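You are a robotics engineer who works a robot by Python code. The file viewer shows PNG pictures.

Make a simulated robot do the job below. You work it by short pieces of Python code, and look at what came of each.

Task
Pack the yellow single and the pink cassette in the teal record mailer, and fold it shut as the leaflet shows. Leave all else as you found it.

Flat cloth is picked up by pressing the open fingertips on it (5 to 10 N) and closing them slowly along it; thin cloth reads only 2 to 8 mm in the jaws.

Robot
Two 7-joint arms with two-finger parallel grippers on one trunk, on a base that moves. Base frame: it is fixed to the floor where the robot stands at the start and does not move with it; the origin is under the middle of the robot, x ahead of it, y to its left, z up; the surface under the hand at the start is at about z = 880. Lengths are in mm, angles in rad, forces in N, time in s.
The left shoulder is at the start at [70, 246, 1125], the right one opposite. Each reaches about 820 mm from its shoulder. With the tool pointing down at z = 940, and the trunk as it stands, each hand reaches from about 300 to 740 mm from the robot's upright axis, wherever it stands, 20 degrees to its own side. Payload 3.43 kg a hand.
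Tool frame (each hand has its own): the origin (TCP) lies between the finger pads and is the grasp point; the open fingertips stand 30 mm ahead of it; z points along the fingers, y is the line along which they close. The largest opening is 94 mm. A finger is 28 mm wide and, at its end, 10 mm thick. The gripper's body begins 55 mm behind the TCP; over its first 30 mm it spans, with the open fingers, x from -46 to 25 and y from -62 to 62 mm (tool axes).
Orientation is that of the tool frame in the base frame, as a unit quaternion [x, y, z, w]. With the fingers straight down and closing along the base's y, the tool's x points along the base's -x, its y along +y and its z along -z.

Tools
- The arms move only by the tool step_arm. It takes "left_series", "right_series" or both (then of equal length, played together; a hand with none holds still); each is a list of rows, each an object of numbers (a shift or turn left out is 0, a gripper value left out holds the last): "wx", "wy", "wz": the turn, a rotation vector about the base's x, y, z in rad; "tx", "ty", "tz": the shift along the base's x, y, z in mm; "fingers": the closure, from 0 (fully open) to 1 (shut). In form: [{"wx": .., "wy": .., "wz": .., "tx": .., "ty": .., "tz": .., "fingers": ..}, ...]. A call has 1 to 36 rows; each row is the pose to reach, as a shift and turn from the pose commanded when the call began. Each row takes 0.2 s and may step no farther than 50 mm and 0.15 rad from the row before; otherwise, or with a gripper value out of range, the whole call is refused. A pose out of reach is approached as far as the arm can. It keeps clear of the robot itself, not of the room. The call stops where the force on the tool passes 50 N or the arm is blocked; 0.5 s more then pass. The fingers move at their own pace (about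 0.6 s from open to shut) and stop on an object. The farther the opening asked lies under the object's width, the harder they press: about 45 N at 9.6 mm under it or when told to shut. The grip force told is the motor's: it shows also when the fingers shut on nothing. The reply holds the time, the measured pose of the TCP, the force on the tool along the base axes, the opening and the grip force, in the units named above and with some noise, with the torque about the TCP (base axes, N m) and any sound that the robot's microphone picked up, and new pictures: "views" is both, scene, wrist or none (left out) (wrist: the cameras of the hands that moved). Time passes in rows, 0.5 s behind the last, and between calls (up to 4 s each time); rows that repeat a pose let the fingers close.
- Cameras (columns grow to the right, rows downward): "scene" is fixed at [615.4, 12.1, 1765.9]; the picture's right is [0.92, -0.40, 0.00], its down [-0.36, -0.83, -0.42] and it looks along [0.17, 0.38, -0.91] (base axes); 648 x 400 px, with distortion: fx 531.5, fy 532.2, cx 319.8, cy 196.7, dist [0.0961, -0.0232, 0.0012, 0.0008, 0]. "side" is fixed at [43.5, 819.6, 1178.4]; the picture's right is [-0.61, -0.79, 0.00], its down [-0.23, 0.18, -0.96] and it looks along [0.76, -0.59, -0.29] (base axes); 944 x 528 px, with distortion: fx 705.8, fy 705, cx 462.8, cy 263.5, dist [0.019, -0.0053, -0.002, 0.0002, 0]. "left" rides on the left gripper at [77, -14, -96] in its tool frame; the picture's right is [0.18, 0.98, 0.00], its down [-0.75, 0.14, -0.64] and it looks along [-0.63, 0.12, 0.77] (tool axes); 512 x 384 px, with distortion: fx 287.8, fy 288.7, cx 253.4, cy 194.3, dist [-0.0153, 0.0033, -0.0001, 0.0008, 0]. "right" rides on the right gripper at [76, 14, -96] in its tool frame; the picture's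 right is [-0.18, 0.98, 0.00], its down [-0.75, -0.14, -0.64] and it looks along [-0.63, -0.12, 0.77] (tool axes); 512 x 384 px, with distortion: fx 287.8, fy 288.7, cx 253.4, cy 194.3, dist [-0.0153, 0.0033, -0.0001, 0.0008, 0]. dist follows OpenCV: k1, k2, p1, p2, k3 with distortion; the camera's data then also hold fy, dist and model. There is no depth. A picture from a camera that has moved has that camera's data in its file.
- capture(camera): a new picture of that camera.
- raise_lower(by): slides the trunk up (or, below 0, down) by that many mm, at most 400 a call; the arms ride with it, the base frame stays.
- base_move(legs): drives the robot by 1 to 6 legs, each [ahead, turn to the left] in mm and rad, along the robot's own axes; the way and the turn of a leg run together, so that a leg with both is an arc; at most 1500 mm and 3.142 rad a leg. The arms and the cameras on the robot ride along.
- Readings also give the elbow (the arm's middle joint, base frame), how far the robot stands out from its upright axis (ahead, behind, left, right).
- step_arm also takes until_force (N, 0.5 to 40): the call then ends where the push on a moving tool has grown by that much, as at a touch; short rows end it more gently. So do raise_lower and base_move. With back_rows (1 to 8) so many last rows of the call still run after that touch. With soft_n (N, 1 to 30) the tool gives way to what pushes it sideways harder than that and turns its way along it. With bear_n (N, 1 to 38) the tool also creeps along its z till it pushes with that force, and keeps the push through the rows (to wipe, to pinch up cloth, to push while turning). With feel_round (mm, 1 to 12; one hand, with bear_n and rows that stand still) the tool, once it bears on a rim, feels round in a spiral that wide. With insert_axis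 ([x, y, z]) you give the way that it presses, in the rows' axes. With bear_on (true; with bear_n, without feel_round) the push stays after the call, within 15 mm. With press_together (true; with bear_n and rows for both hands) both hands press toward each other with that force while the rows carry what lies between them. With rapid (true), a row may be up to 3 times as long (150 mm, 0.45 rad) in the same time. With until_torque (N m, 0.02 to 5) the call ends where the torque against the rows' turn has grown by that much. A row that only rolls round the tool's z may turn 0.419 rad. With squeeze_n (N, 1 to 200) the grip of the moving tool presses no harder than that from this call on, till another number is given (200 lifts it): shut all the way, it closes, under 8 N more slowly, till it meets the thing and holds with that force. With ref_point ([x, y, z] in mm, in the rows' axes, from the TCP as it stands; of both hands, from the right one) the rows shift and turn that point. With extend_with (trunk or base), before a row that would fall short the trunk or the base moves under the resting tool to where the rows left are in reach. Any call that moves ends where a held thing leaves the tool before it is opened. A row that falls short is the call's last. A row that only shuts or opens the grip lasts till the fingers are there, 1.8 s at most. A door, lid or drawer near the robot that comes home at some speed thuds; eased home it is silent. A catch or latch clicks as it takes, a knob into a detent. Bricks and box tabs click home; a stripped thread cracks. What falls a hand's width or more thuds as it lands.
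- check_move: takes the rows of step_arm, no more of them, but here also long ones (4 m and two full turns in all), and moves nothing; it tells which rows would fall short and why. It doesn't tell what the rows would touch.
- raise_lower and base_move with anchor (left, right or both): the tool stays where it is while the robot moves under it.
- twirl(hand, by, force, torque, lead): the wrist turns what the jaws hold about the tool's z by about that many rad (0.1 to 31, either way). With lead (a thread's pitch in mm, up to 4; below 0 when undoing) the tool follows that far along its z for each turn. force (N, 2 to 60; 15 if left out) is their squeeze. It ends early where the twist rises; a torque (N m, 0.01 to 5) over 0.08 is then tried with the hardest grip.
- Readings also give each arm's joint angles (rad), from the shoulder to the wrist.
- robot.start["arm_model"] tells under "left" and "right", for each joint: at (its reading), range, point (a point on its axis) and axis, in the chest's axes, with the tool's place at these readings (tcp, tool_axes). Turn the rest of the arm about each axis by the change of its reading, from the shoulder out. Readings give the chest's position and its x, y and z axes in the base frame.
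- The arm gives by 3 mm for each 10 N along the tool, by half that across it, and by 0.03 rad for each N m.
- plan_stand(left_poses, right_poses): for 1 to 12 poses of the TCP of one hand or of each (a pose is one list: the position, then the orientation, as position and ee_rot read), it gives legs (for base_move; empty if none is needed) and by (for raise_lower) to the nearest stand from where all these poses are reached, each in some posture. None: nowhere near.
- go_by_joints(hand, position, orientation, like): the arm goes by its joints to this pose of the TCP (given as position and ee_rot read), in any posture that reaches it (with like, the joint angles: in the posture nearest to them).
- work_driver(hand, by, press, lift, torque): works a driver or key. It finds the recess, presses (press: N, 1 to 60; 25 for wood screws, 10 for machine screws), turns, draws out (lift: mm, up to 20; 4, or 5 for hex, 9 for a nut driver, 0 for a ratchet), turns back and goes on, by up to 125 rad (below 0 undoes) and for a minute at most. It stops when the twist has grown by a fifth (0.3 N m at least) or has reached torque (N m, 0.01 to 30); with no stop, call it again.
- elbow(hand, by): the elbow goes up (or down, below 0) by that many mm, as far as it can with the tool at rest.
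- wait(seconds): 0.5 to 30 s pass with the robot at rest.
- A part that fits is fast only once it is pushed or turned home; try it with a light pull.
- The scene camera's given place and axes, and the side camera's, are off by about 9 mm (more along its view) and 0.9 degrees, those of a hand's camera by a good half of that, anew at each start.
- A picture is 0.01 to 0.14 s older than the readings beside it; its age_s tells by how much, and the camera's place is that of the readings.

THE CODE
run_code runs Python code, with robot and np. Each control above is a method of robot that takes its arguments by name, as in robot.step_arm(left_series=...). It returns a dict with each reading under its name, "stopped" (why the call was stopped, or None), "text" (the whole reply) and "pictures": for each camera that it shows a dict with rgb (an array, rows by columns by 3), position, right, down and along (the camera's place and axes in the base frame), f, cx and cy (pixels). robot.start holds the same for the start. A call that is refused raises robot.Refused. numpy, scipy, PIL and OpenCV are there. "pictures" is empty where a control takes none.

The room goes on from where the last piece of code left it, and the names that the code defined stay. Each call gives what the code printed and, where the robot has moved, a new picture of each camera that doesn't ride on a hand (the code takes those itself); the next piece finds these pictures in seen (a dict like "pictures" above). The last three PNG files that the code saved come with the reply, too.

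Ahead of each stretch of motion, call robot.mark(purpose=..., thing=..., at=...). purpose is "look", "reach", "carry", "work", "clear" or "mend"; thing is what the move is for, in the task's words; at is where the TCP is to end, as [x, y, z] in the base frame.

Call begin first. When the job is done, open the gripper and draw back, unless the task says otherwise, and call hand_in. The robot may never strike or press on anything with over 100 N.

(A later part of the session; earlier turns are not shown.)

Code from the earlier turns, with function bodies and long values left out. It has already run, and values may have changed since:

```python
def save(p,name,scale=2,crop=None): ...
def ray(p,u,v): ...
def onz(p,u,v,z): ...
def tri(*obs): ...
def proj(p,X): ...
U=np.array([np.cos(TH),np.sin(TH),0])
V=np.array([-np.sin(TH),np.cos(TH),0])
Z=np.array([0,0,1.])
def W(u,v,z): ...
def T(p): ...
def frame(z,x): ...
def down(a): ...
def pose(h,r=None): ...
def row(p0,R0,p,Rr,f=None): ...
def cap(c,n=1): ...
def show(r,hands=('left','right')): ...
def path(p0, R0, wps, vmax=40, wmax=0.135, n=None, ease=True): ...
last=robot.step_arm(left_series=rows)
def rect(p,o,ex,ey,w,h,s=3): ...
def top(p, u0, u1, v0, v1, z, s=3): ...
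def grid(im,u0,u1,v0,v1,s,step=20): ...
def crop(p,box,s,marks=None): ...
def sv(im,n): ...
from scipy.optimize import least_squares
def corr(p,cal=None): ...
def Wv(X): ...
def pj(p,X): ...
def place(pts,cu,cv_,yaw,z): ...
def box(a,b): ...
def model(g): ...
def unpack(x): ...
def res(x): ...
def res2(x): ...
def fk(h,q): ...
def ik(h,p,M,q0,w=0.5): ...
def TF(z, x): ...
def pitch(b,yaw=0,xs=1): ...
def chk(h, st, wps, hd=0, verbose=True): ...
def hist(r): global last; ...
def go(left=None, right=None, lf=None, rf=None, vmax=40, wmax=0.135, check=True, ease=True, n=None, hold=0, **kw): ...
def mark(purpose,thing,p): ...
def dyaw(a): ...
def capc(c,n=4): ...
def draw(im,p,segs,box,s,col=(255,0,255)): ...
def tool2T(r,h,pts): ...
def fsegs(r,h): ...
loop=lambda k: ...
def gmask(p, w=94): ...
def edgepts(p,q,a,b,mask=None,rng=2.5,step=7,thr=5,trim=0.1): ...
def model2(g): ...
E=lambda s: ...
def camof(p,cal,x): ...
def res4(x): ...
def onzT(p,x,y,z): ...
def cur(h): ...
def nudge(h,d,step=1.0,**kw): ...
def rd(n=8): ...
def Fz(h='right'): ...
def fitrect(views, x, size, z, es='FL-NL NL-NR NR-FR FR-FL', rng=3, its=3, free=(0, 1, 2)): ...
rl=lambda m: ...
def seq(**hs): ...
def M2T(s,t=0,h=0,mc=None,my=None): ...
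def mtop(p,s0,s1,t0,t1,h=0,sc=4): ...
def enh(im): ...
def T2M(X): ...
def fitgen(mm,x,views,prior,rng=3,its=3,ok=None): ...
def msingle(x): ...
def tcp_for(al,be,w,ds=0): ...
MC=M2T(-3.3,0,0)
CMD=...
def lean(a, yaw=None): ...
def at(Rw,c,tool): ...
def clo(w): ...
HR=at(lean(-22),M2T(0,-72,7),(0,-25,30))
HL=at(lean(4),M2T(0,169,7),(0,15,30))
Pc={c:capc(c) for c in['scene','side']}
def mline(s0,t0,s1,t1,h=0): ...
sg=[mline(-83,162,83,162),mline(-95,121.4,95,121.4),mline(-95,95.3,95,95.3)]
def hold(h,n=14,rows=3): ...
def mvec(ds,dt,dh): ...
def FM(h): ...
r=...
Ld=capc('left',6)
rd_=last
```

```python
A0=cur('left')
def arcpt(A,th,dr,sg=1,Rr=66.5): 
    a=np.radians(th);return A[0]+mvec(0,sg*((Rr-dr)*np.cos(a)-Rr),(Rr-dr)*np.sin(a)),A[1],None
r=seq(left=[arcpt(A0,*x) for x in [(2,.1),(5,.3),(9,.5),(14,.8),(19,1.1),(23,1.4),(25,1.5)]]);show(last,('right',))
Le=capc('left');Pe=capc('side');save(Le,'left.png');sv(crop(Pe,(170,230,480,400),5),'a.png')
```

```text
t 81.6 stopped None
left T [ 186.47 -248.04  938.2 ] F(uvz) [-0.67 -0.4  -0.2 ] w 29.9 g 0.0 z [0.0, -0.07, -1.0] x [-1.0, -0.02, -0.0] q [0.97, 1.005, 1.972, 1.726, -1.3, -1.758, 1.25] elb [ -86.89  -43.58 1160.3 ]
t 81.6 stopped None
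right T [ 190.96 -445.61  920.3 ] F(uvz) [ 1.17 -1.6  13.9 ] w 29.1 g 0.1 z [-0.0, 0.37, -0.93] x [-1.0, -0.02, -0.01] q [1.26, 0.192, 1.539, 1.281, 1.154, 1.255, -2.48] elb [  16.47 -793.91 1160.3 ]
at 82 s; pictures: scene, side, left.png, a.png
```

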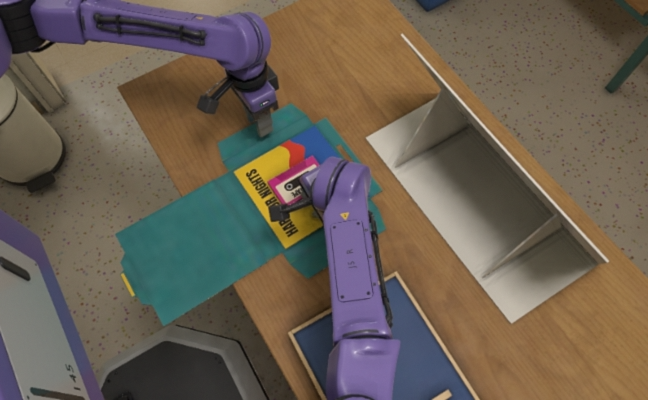

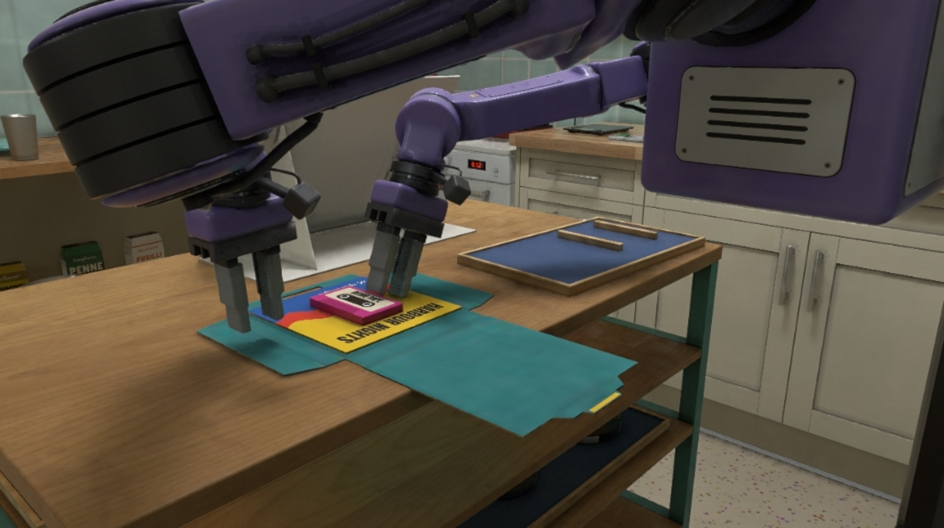

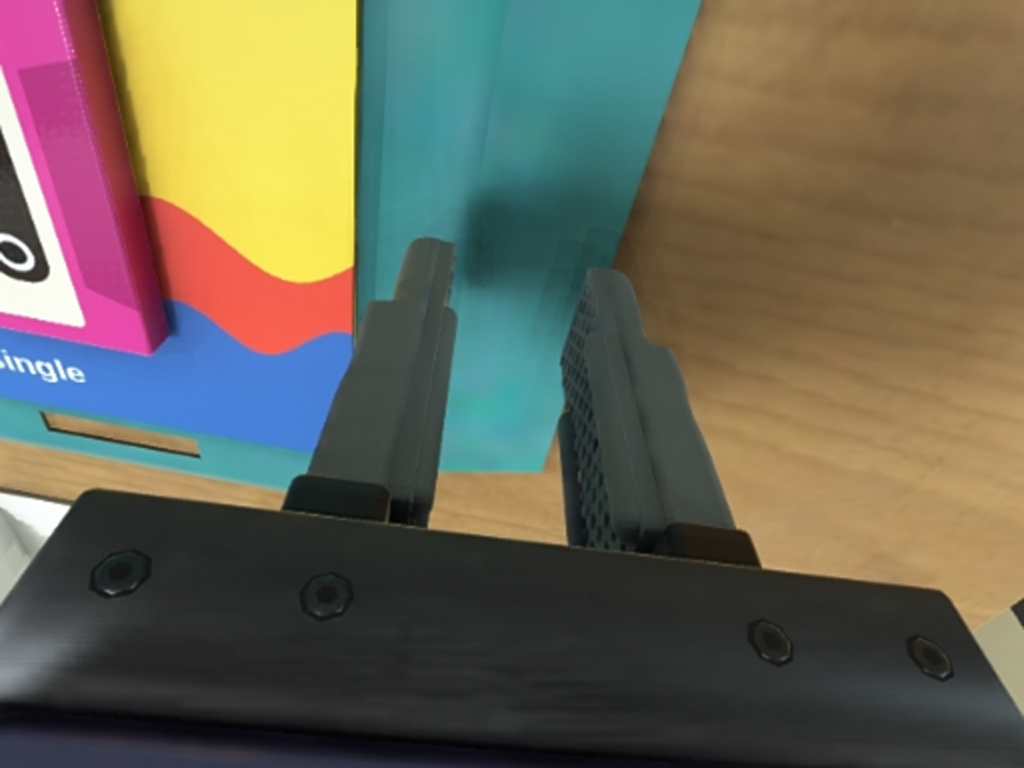

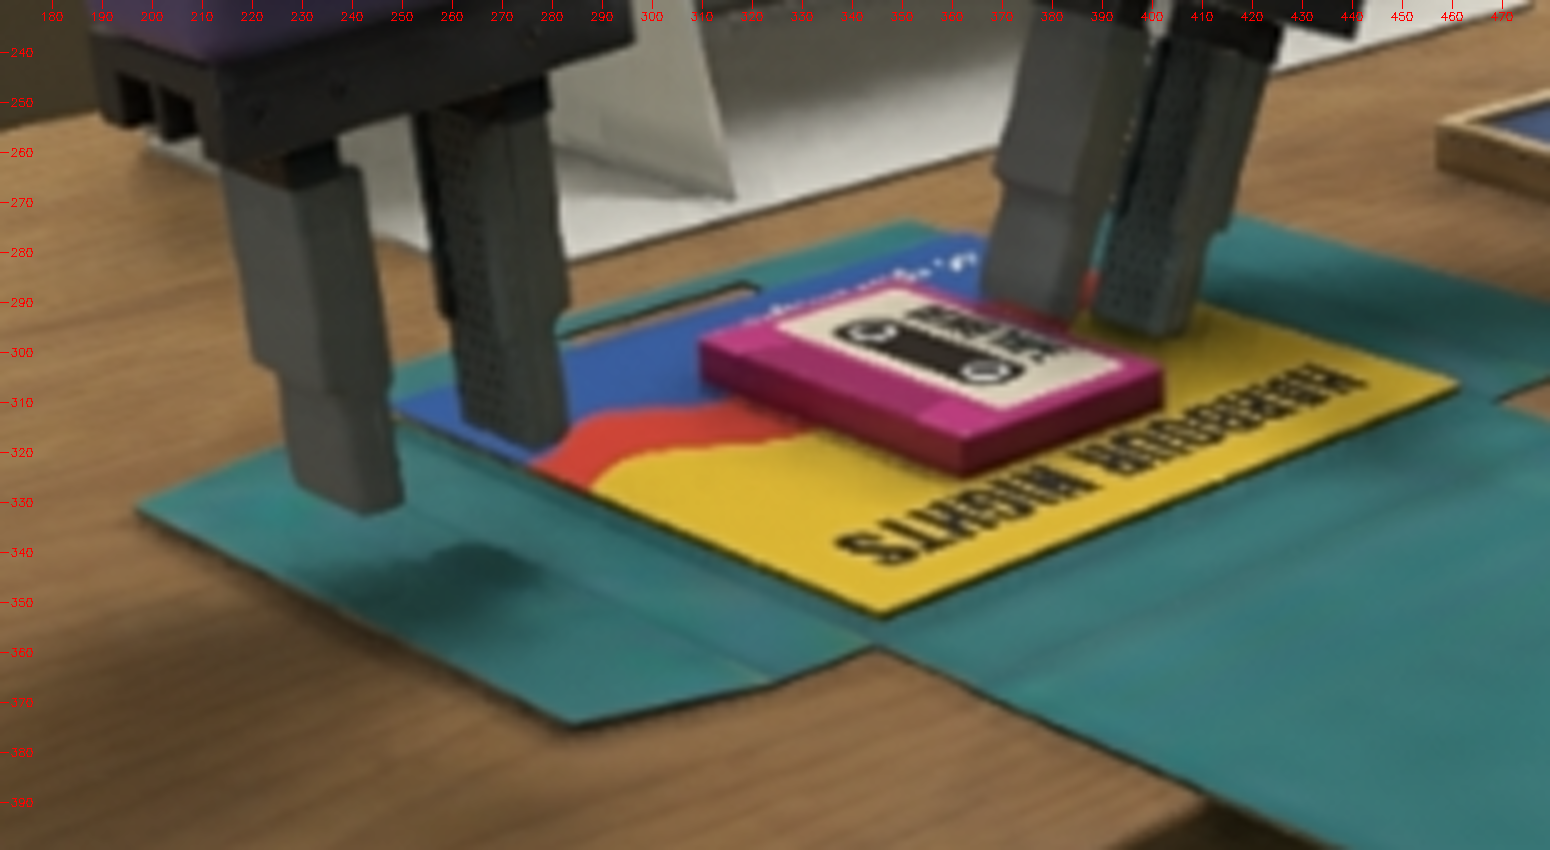

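```python
Pe=capc('side',8)
a=crop(Pc['side'],(185,310,365,385),8);b=crop(Pe,(185,310,365,385),8)
sv(np.vstack([a,b]),'a.png')
for p in (Pc['side'],Pe):
    q=corr(p);e=edgepts(p,q,M2T(-83,162,1),M2T(-30,162,1),rng=3);print(e[:,1:3].T)
```

```text
[[280.56 272.22 264.07 256.08]
 [373.54 369.39 365.39 361.55]]
[[280.93 272.59 264.42 256.44]
 [372.81 368.65 364.68 360.83]]
at 82 s; pictures: a.png
```

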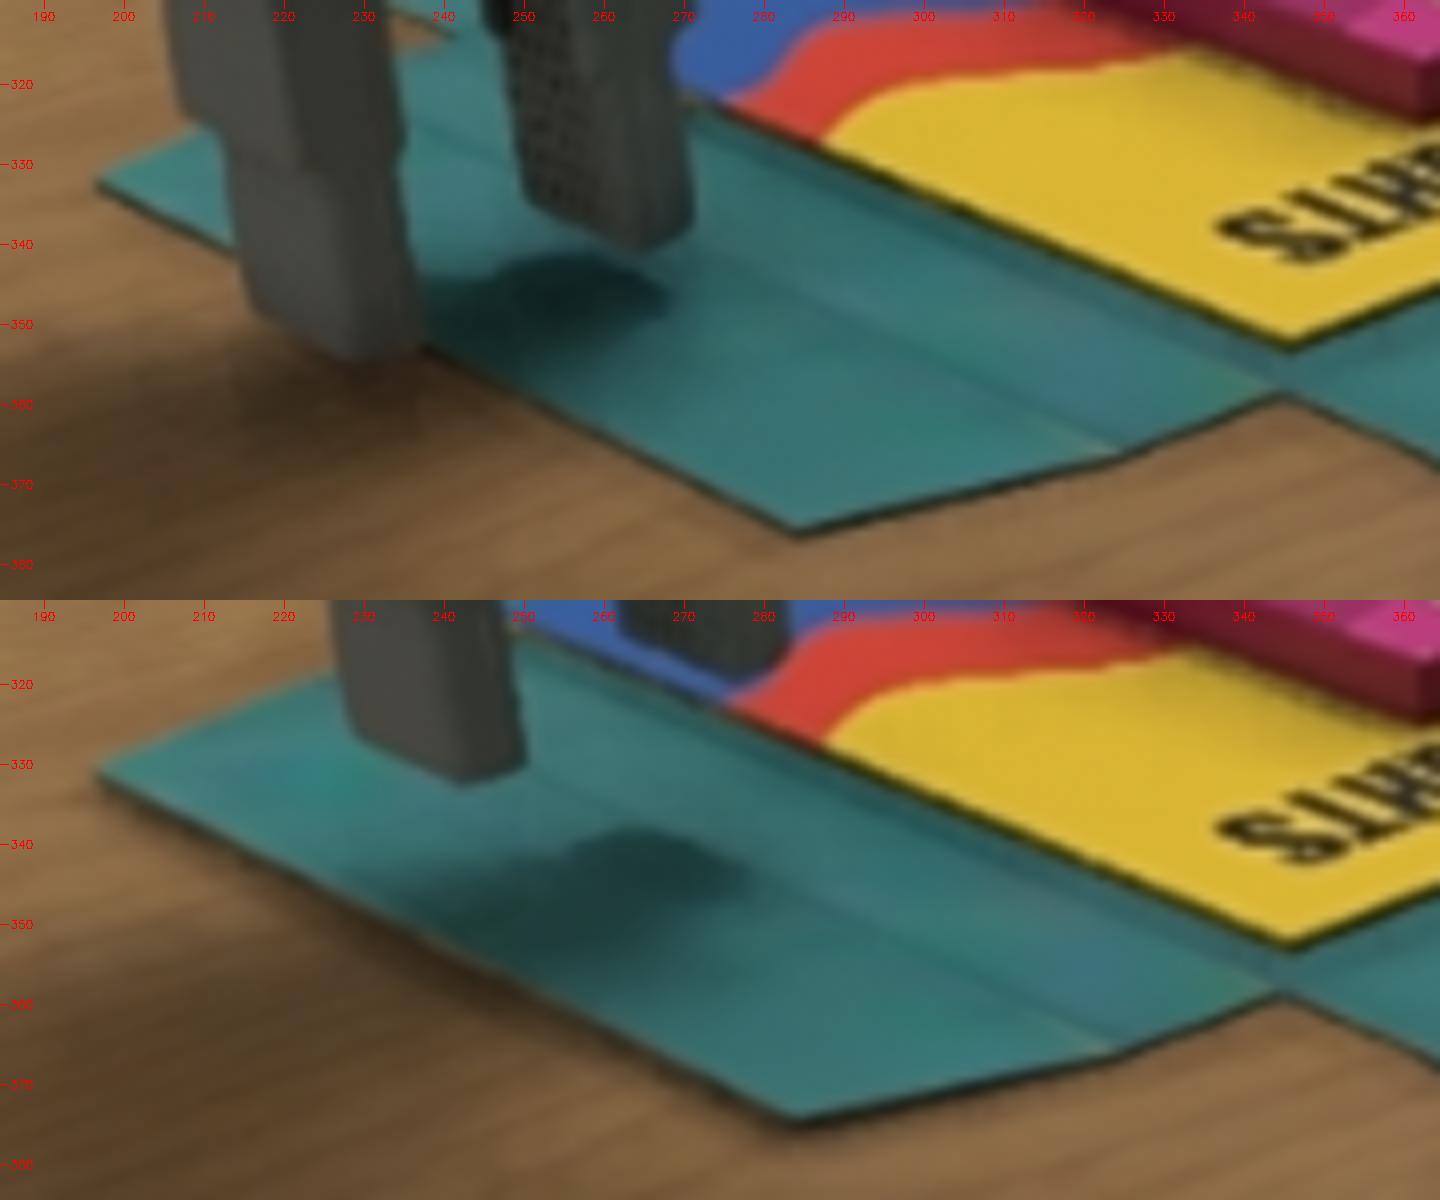

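```python
mark('mend','record mailer, left side wall',M2T(0,135,32))
R3d=lean(3)
def tipL(t,h,w=50,Rw=R3d): return at(Rw,M2T(0,t,h),(0,w/2,30))
# commanded height at which the inner tip edge stood when the finger rested on the table
print(T2M(A0[0]+A0[1].apply([0,15,30])),T2M(A0[0]+A0[1].apply([0,25,30])))
hc=T2M(A0[0]+A0[1].apply([0,25,30]))[2]
r=seq(left=[(*tipL(160,27,45),clo(50)),(*tipL(169,16),clo(50)),(*tipL(168,6),clo(50)),(*tipL(166,hc+1.2),clo(50))])
print(T2M(tool2T(last,'left',[(0,25,30),(0,35,30),(0,-25,30)])),last['left_torque'])
Le=capc('left');sv(crop(Le,(180,60,380,260),5),'a.png')
```

```text
[ -0.89 159.84   0.8 ] [ -0.9  169.82   0.16]
t 82.8 stopped None
left T [ 188.33 -244.58  912.8 ] F(uvz) [ 0.   0.  -0.4] w 50.2 g 0.0 z [0.0, -0.05, -1.0] x [-1.0, -0.02, 0.0] q [0.927, 0.981, 1.97, 1.682, -1.361, -1.714, 1.213] elb [ -87.2  -48.8 1146.5]
[[  0.68 164.84   1.99]
 [  0.65 174.83   1.45]
 [  0.85 114.92   4.7 ]] [0.02, 0.0, 0.01]
at 83 s; pictures: scene, side, a.png
```

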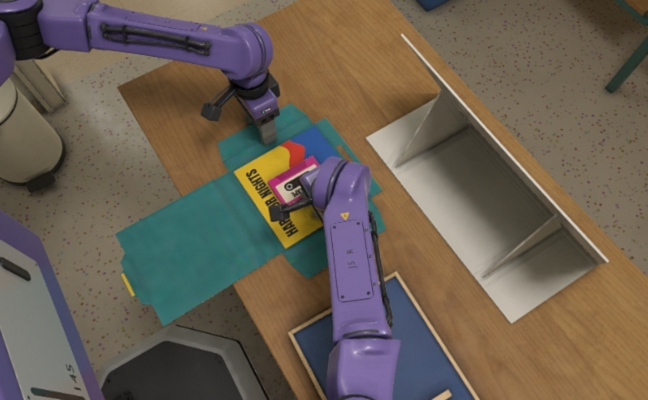

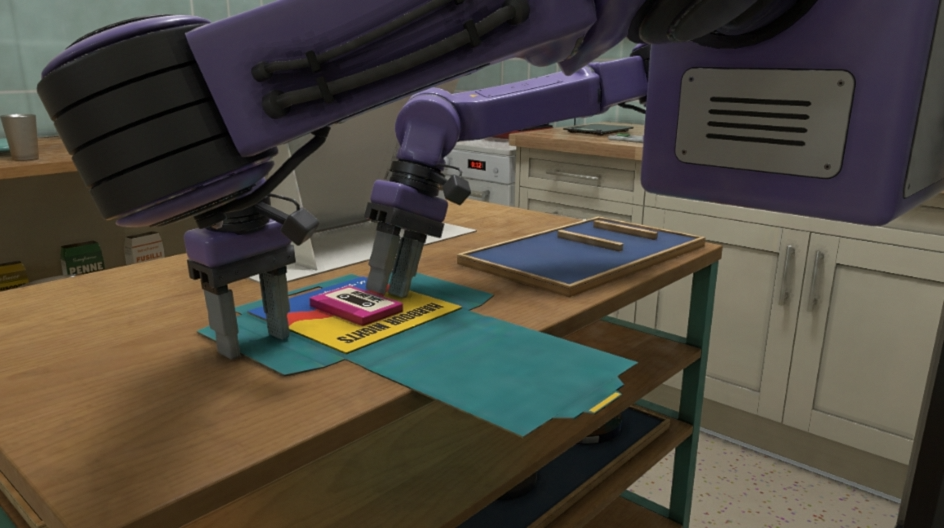

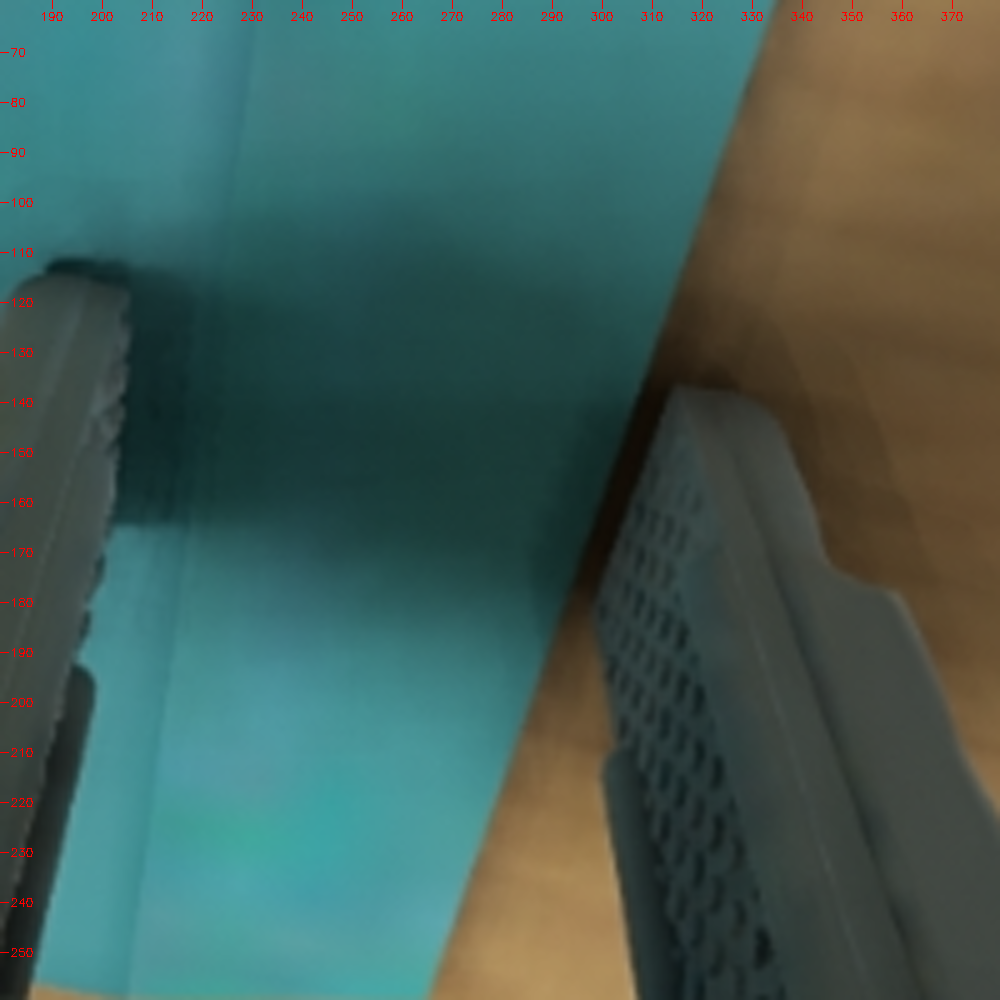

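```python
r=seq(left=[(*tipL(165.5,hc+0.2),None),(*tipL(163,hc+0.1),None),(*tipL(160.5,hc+0.1),None),(*tipL(159.5,hc+0.2),None),(*tipL(159.5,hc+0.2),None)]);show(last,('right',))
print(T2M(tool2T(last,'left',[(0,25,30),(0,35,30),(0,-25,30)])),last['left_torque'])
Le=capc('left');sv(crop(Le,(180,60,380,260),5),'a.png')
```

```text
t 83.9 stopped None
left T [ 188.32 -247.21  911.7 ] F(uvz) [-0.8   5.89  3.5 ] w 50.4 g 2.7 z [0.0, -0.04, -1.0] x [-1.0, -0.02, -0.0] q [0.935, 0.97, 1.958, 1.684, -1.37, -1.723, 1.232] elb [ -81.58  -51.7  1150.2 ]
t 83.9 stopped None
right T [ 190.89 -445.4   920.3 ] F(uvz) [ 1.03 -3.1  13.5 ] w 29.4 g 0.0 z [-0.0, 0.37, -0.93] x [-1.0, -0.02, -0.01] q [1.262, 0.192, 1.539, 1.283, 1.154, 1.258, -2.48] elb [  18.61 -795.15 1157.4 ]
[[  0.71 162.58   1.17]
 [  0.69 172.58   0.75]
 [  0.78 112.63   3.28]] [0.26, 0.04, -0.02]
at 84 s; pictures: scene, side, a.png
```

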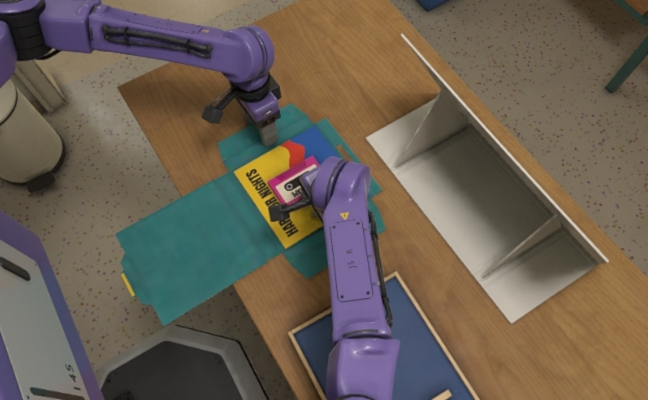

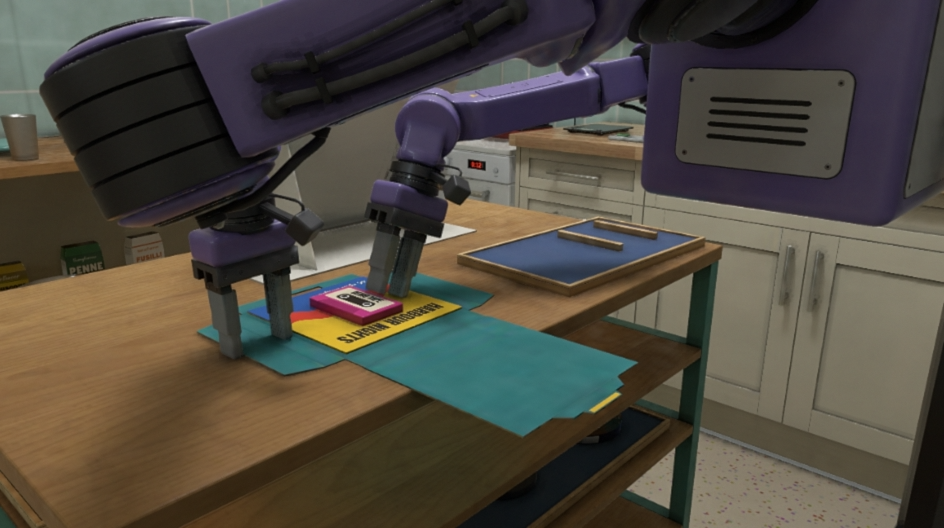

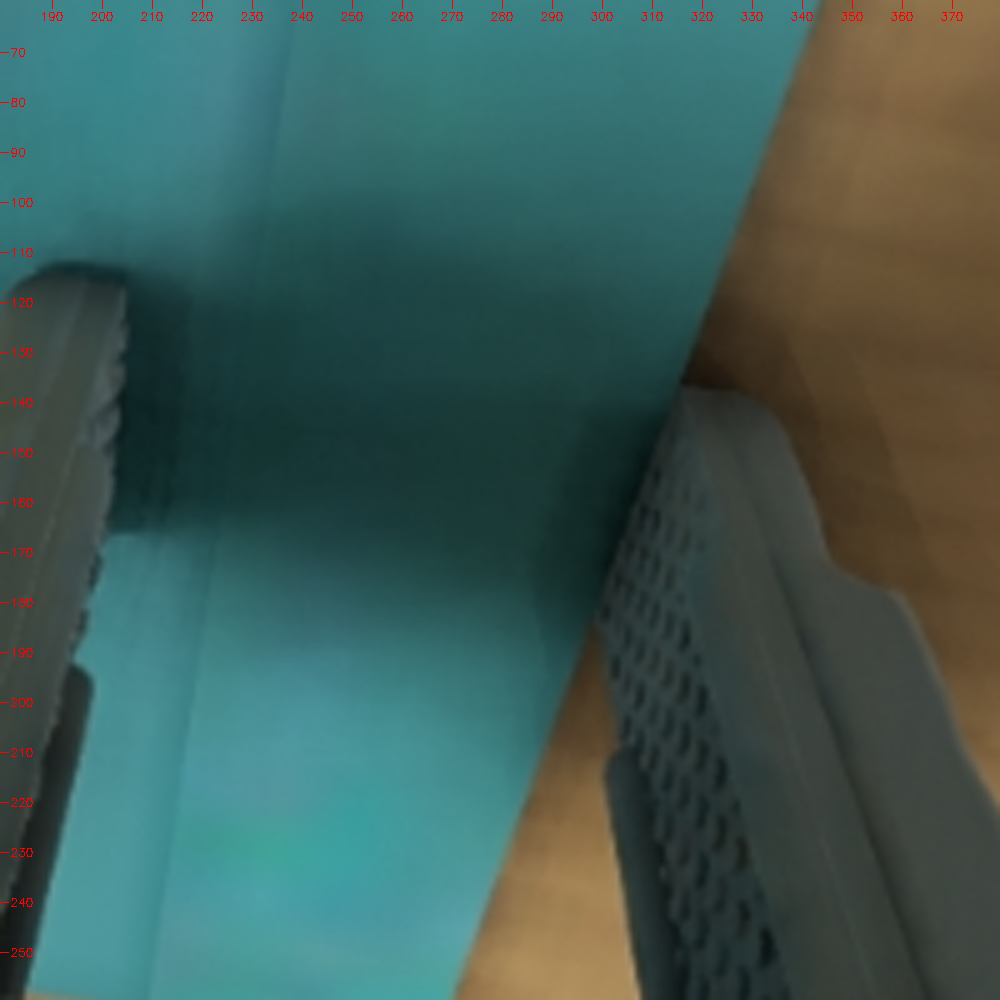

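```python
A0=cur('left')
r=seq(left=[arcpt(A0,*x) for x in [(2.5,1.0),(7,2.0),(11,2.6)]]);show(last,('right',))
Le=capc('left',2);Pe=capc('side',2);save(Le,'left.png');sv(crop(Pe,(170,230,480,400),5),'a.png')
```

```text
t 84.9 stopped None
left T [ 187.94 -248.97  923.6 ] F(uvz) [0.52 8.52 1.2 ] w 50.9 g 4.3 z [0.0, -0.04, -1.0] x [-1.0, -0.02, -0.0] q [0.962, 0.977, 1.953, 1.703, -1.344, -1.749, 1.258] elb [ -82.75  -46.86 1153.2 ]
t 84.9 stopped None
right T [ 190.99 -445.41  920.2 ] F(uvz) [ 0.68 -2.74 14.4 ] w 29.4 g 0.1 z [-0.0, 0.37, -0.93] x [-1.0, -0.02, -0.0] q [1.264, 0.192, 1.538, 1.283, 1.154, 1.26, -2.482] elb [  16.92 -797.52 1162.  ]
at 85 s; pictures: scene, side, left.png, a.png
```

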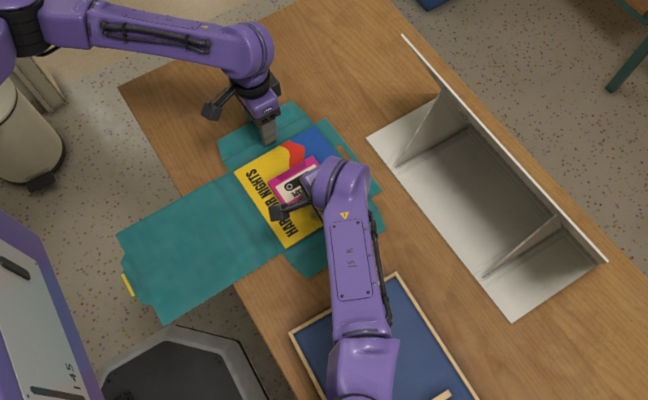

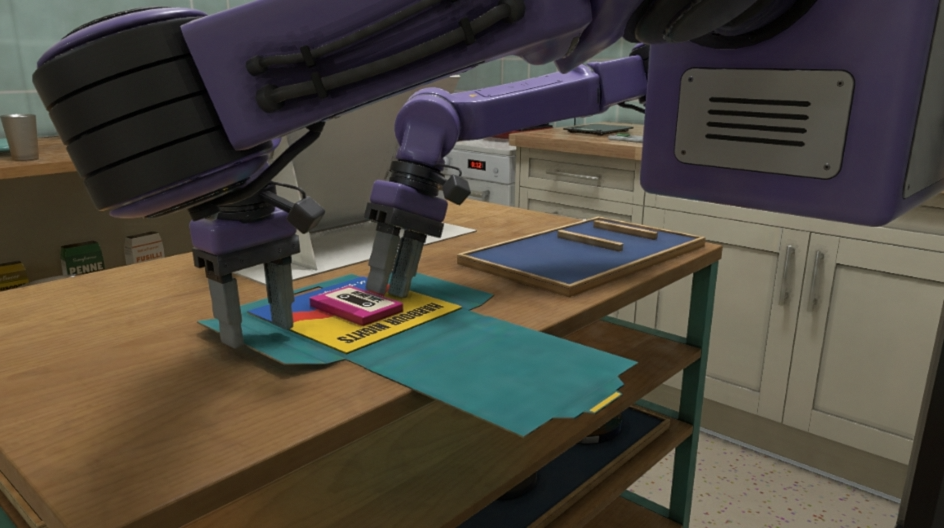

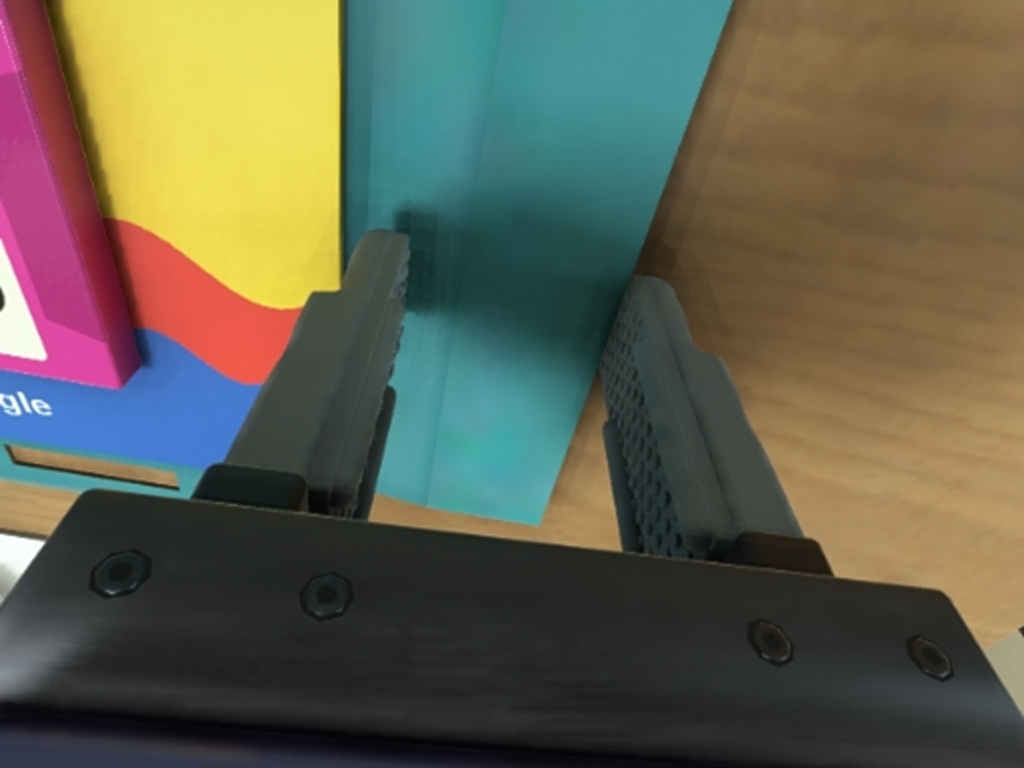

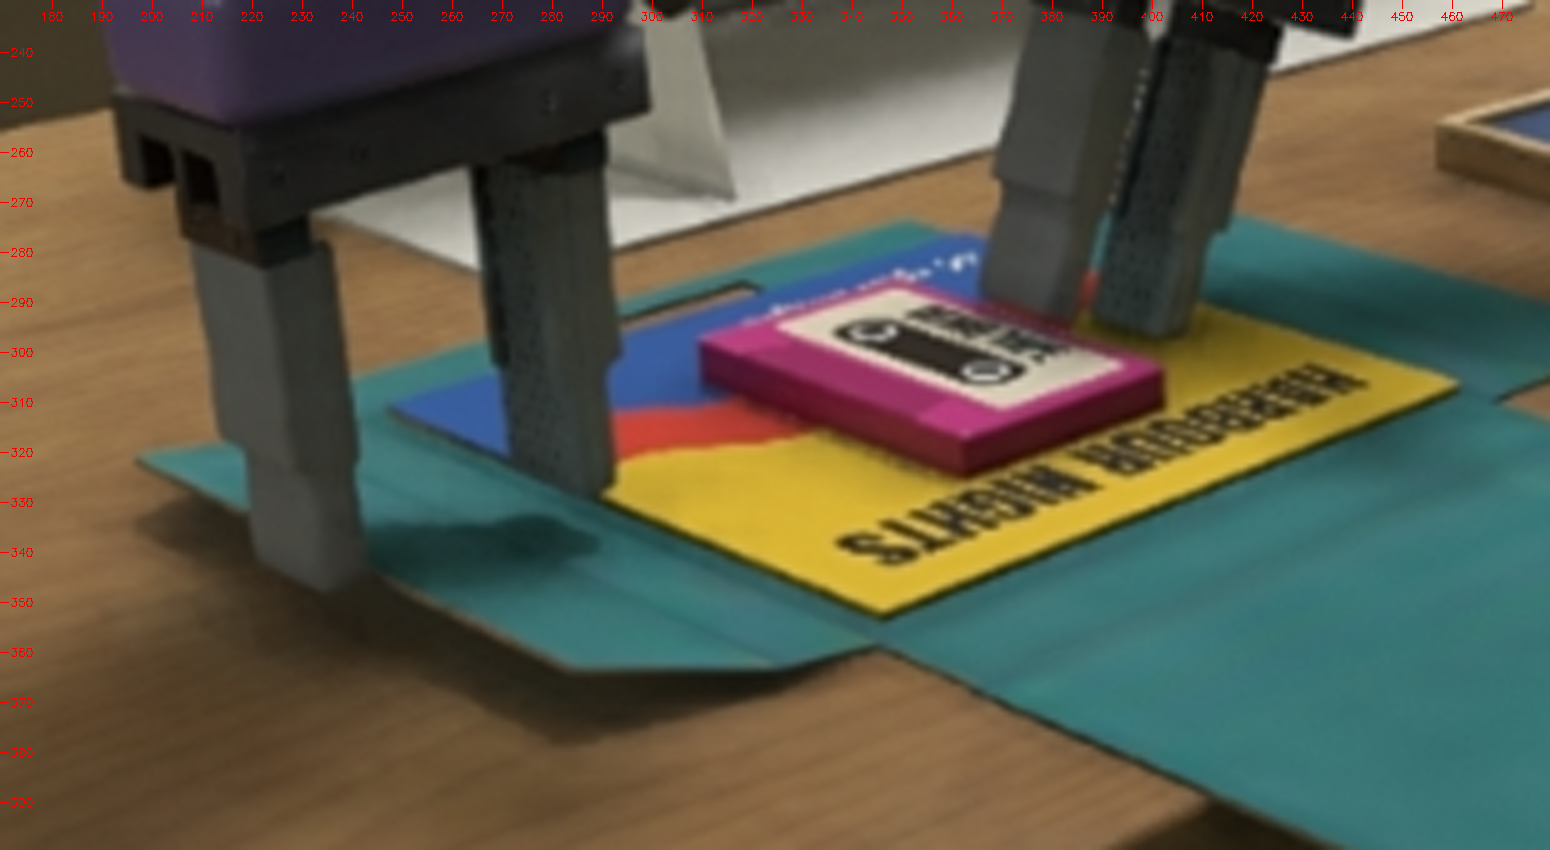

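```python
def sidearc(th,D,lam,w=50,sg=1,h0=0.36):
    a=np.radians(th);rr=67.2-D
    return (*at(lean(sg*lam),M2T(0,sg*(95.3+rr*np.cos(a)),h0+1.5+rr*np.sin(a)),(0,sg*w/2,28.5)),None)
print(T2M(cur('left')[0]),T2M(sidearc(11,5.55,3)[0]))
mark('work','record mailer, left side wall',M2T(0,60,95))
r=seq(left=[sidearc(*x) for x in [(13,4.4,9),(17,3.4,16),(22,3.0,23),(29,2.9,28),(38,3.0,27),(46,3.2,23),(50,3.3,21)]]);show(last,('right',))
Le=capc('left',2);Pe=capc('side',2);save(Le,'left.png');sv(crop(Pe,(170,230,480,400),5),'a.png')
```

```text
[  0.   132.33  43.82] [ -0.   132.34  43.39]
t 86.9 stopped None
left T [ 188.26 -262.49  966.2 ] F(uvz) [ 0.6   1.22 -1.  ] w 50.1 g 0.8 z [0.01, -0.36, -0.93] x [-1.0, -0.02, -0.0] q [0.927, 1.082, 2.066, 1.719, -1.091, -1.574, 1.031] elb [-105.97  -29.06 1166.5 ]
t 86.9 stopped None
right T [ 190.93 -445.81  920.3 ] F(uvz) [ 1.66 -2.99 14.  ] w 29.3 g 0.1 z [-0.0, 0.37, -0.93] x [-1.0, -0.02, -0.0] q [1.262, 0.192, 1.538, 1.281, 1.154, 1.257, -2.48] elb [  18.25 -794.19 1161.6 ]
at 87 s; pictures: scene, side, left.png, a.png
```

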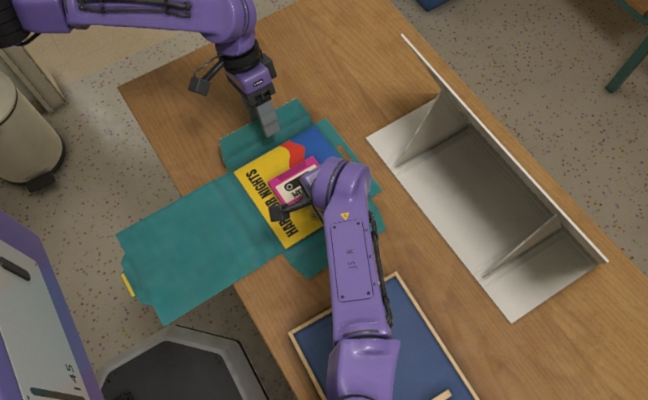

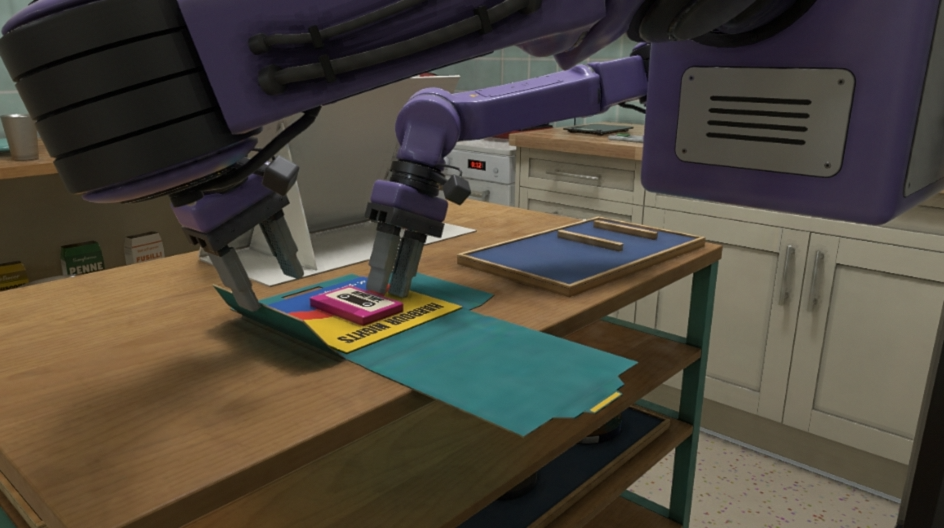

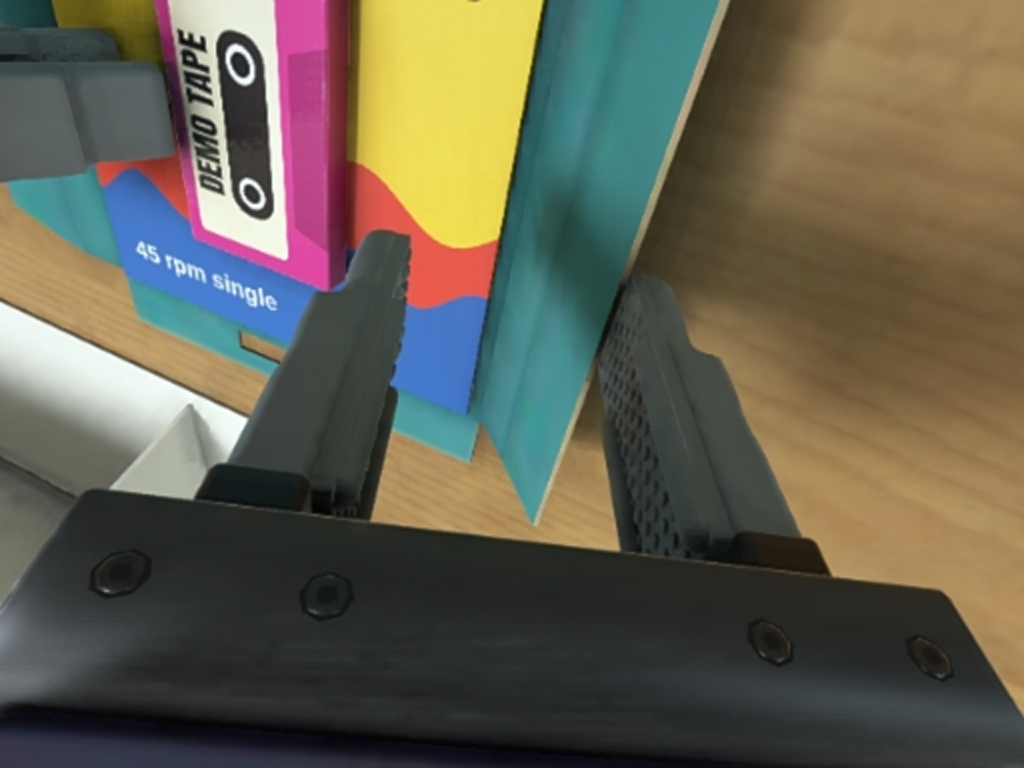

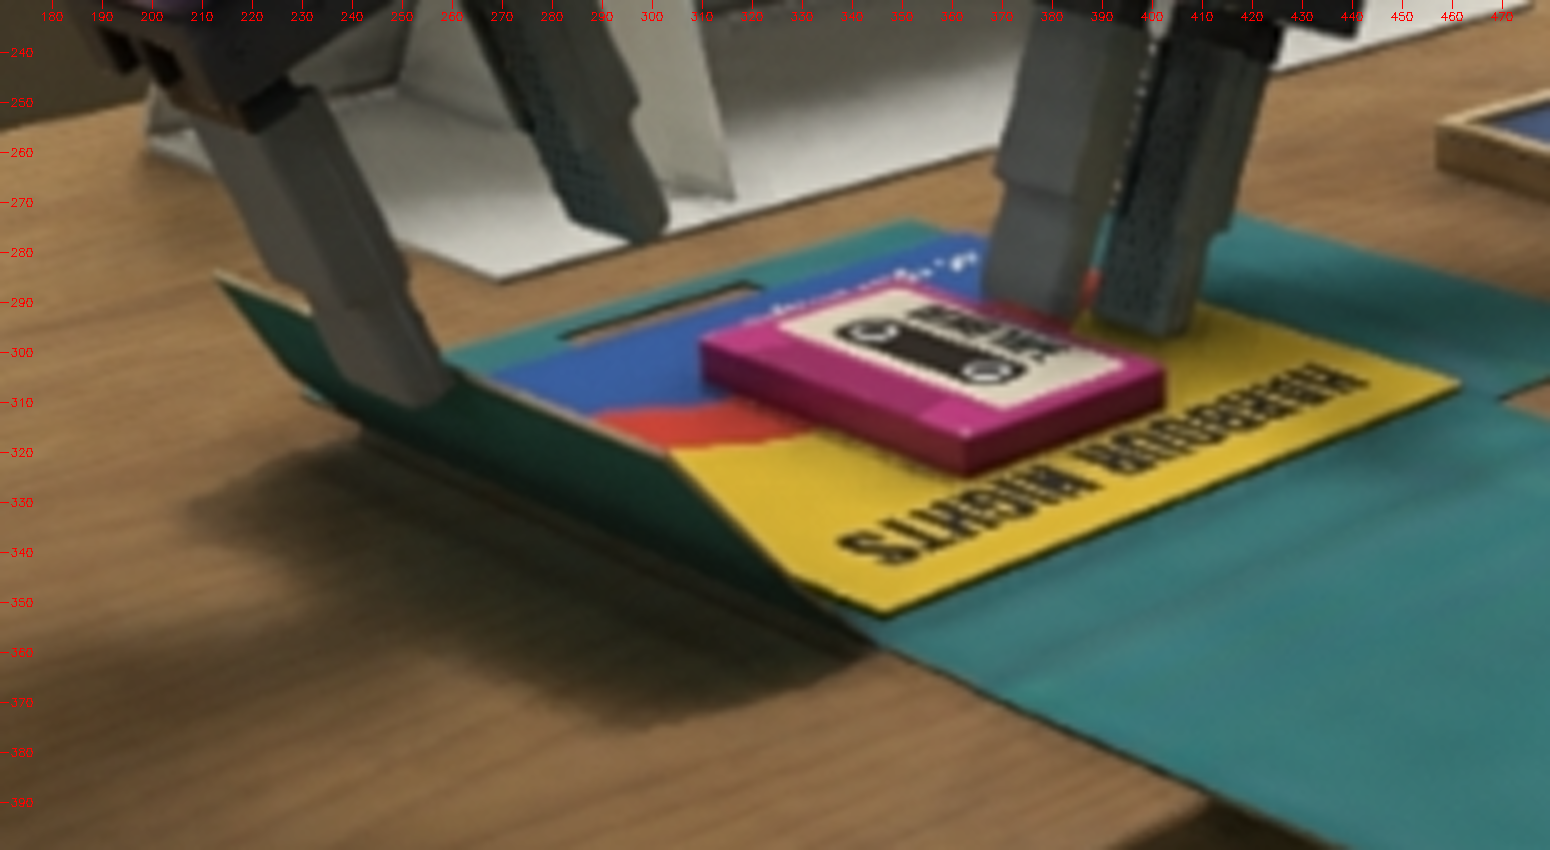

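```python
def mailer(x):
    # x: ds,dt,dyaw, wallL,flapL,wallR,flapR, front, back, lid, lock, tab (deg); inner (printed) surface
    ds,dt,dy,wL,fL,wR,fR,fr,bk,ld,lk,tb=x[:12];m={}
    def put(k,s,t,h): m[k]=(s,t,h+HC)
    for k,(a,b) in zip(['FL','NL','NR','FR'],box(193,190.6)):put('b'+k,a,b,0)
    c=lambda a:np.cos(np.radians(a));s_=lambda a:np.sin(np.radians(a))
    for n,sg,w,f in(('L',1,wL,fL),('R',-1,wR,fR)):
        t1=95.3+26.2*c(w);h1=26.2*s_(w);t2=t1+40.3*c(w+f);h2=h1+40.3*s_(w+f)
        put('k'+n+'F',95,sg*t1,h1);put('k'+n+'N',-95,sg*t1,h1);put('e'+n+'F',84,sg*t2,h2);put('e'+n+'N',-83,sg*t2,h2)
    for k,l,t in(('fL',28,95.3),('fR',28,-95.3),('s1L',6.5,30),('s1R',6.5,-30),('s2L',17.3,30),('s2R',17.3,-30)):put(k,96.5+l*c(fr),t,l*s_(fr))
    s,h=-96.5,0;ang=0
    for n,a,l,w0,w1 in(('w',bk,29,95.3,97),('d',ld,198,97,97),('l',lk,14.7,54,43),('t',tb,9,27,24)):
        ang+=a;put(n+'0L',s,w0,h);put(n+'0R',s,-w0,h);s-=l*c(ang);h+=l*s_(ang);put(n+'L',s,w1,h);put(n+'R',s,-w1,h)
    a=np.radians(dy)
    return {k:M2T(ds+v[0]*np.cos(a)-v[1]*np.sin(a),dt+v[0]*np.sin(a)+v[1]*np.cos(a),v[2]) for k,v in m.items()}
HC=1.2
ME=E('bFL-bNL bNL-bNR bNR-bFR bFR-bFL bFL-kLF kLF-eLF eLF-eLN eLN-kLN kLN-bNL kLF-kLN bFR-kRF kRF-eRF eRF-eRN eRN-kRN kRN-bNR kRF-kRN bFL-fL fL-fR fR-bFR s1L-s1R s1R-s2R s2R-s2L s2L-s1L bNL-wL bNR-wR wL-wR wL-dL wR-dR dL-dR l0L-lL l0R-lR lL-lR t0L-tL t0R-tR tL-tR')
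def msegs(x): m=mailer(x);return [(m[a],m[b]) for a,b in ME]
def fitpts(x,free,obs,sig=30):
    x=np.array(x,float);x0=x.copy();free=list(free)
    def f(y):
        xx=x.copy();xx[free]=y;m=mailer(xx);return np.concatenate([(pj(corr(p),np.array([m[k] for k in o]))-np.array(list(o.values()))).ravel() for p,o in obs]+[(y-x0[free])/sig])
    s=least_squares(f,x[free],loss='soft_l1');x[free]=s.x;print('x',x,'res',s.fun[:-len(free)].round(1));return x
XM=np.zeros(12);XM[3:5]=42,17
XM=fitpts(XM,[3,4],[(Pe,dict(eLF=(213,283.5),eLN=(304,320))),(Le,dict(eLF=(266,261),kLF=(247,228)))])
r=seq(left=[sidearc(*x) for x in [(58,4,16),(68,6,10),(80,8,5),(92,10,4),(103,11,4),(110,11.5,4),(112,12,4)]]);show(last,('right',))
Lf=capc('left',2);Pf=capc('side',2)
r=seq(left=[sidearc(*x) for x in [(106,10,4),(92,9,4),(78,7,4),(70,5,4)]])
Lg=capc('left',2);Pg=capc('side',2)
sv(np.hstack([crop(Lf,(100,0,400,290),3),crop(Lg,(100,0,400,290),3)]),'left.png');sv(np.vstack([crop(Pf,(190,240,480,370),5),crop(Pg,(190,240,480,370),5)]),'a.png')
```

```text
x [ 0.    0.    0.   53.98 -3.73  0.    0.    0.    0.    0.    0.    0.  ] res [-0.1 -2.1 -1.6 -2.7  1.2  5.7 -0.   4.8]
t 88.8 stopped None
left T [ 188.86 -334.24  962.7 ] F(uvz) [0.37 0.45 0.7 ] w 50.1 g 0.7 z [0.0, -0.07, -1.0] x [-1.0, -0.02, -0.0] q [1.098, 0.829, 1.878, 1.731, -1.267, -1.829, 1.475] elb [ -45.8   -81.09 1160.7 ]
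t 88.8 stopped None
right T [ 190.93 -445.81  920.3 ] F(uvz) [ 0.94 -2.37 13.4 ] w 29.3 g 0.1 z [-0.0, 0.38, -0.93] x [-1.0, -0.02, -0.0] q [1.258, 0.19, 1.538, 1.279, 1.154, 1.255, -2.482] elb [  14.67 -792.51 1161.8 ]
t 90.0 stopped None
left T [ 187.44 -293.53  969.8 ] F(uvz) [-0.16 -0.38 -0.6 ] w 49.9 g 0.1 z [0.0, -0.07, -1.0] x [-1.0, -0.02, -0.0] q [1.108, 0.937, 1.881, 1.758, -1.23, -1.808, 1.389] elb [ -63.86  -58.12 1172.4 ]
at 90 s; pictures: scene, side, left.png, a.png
```

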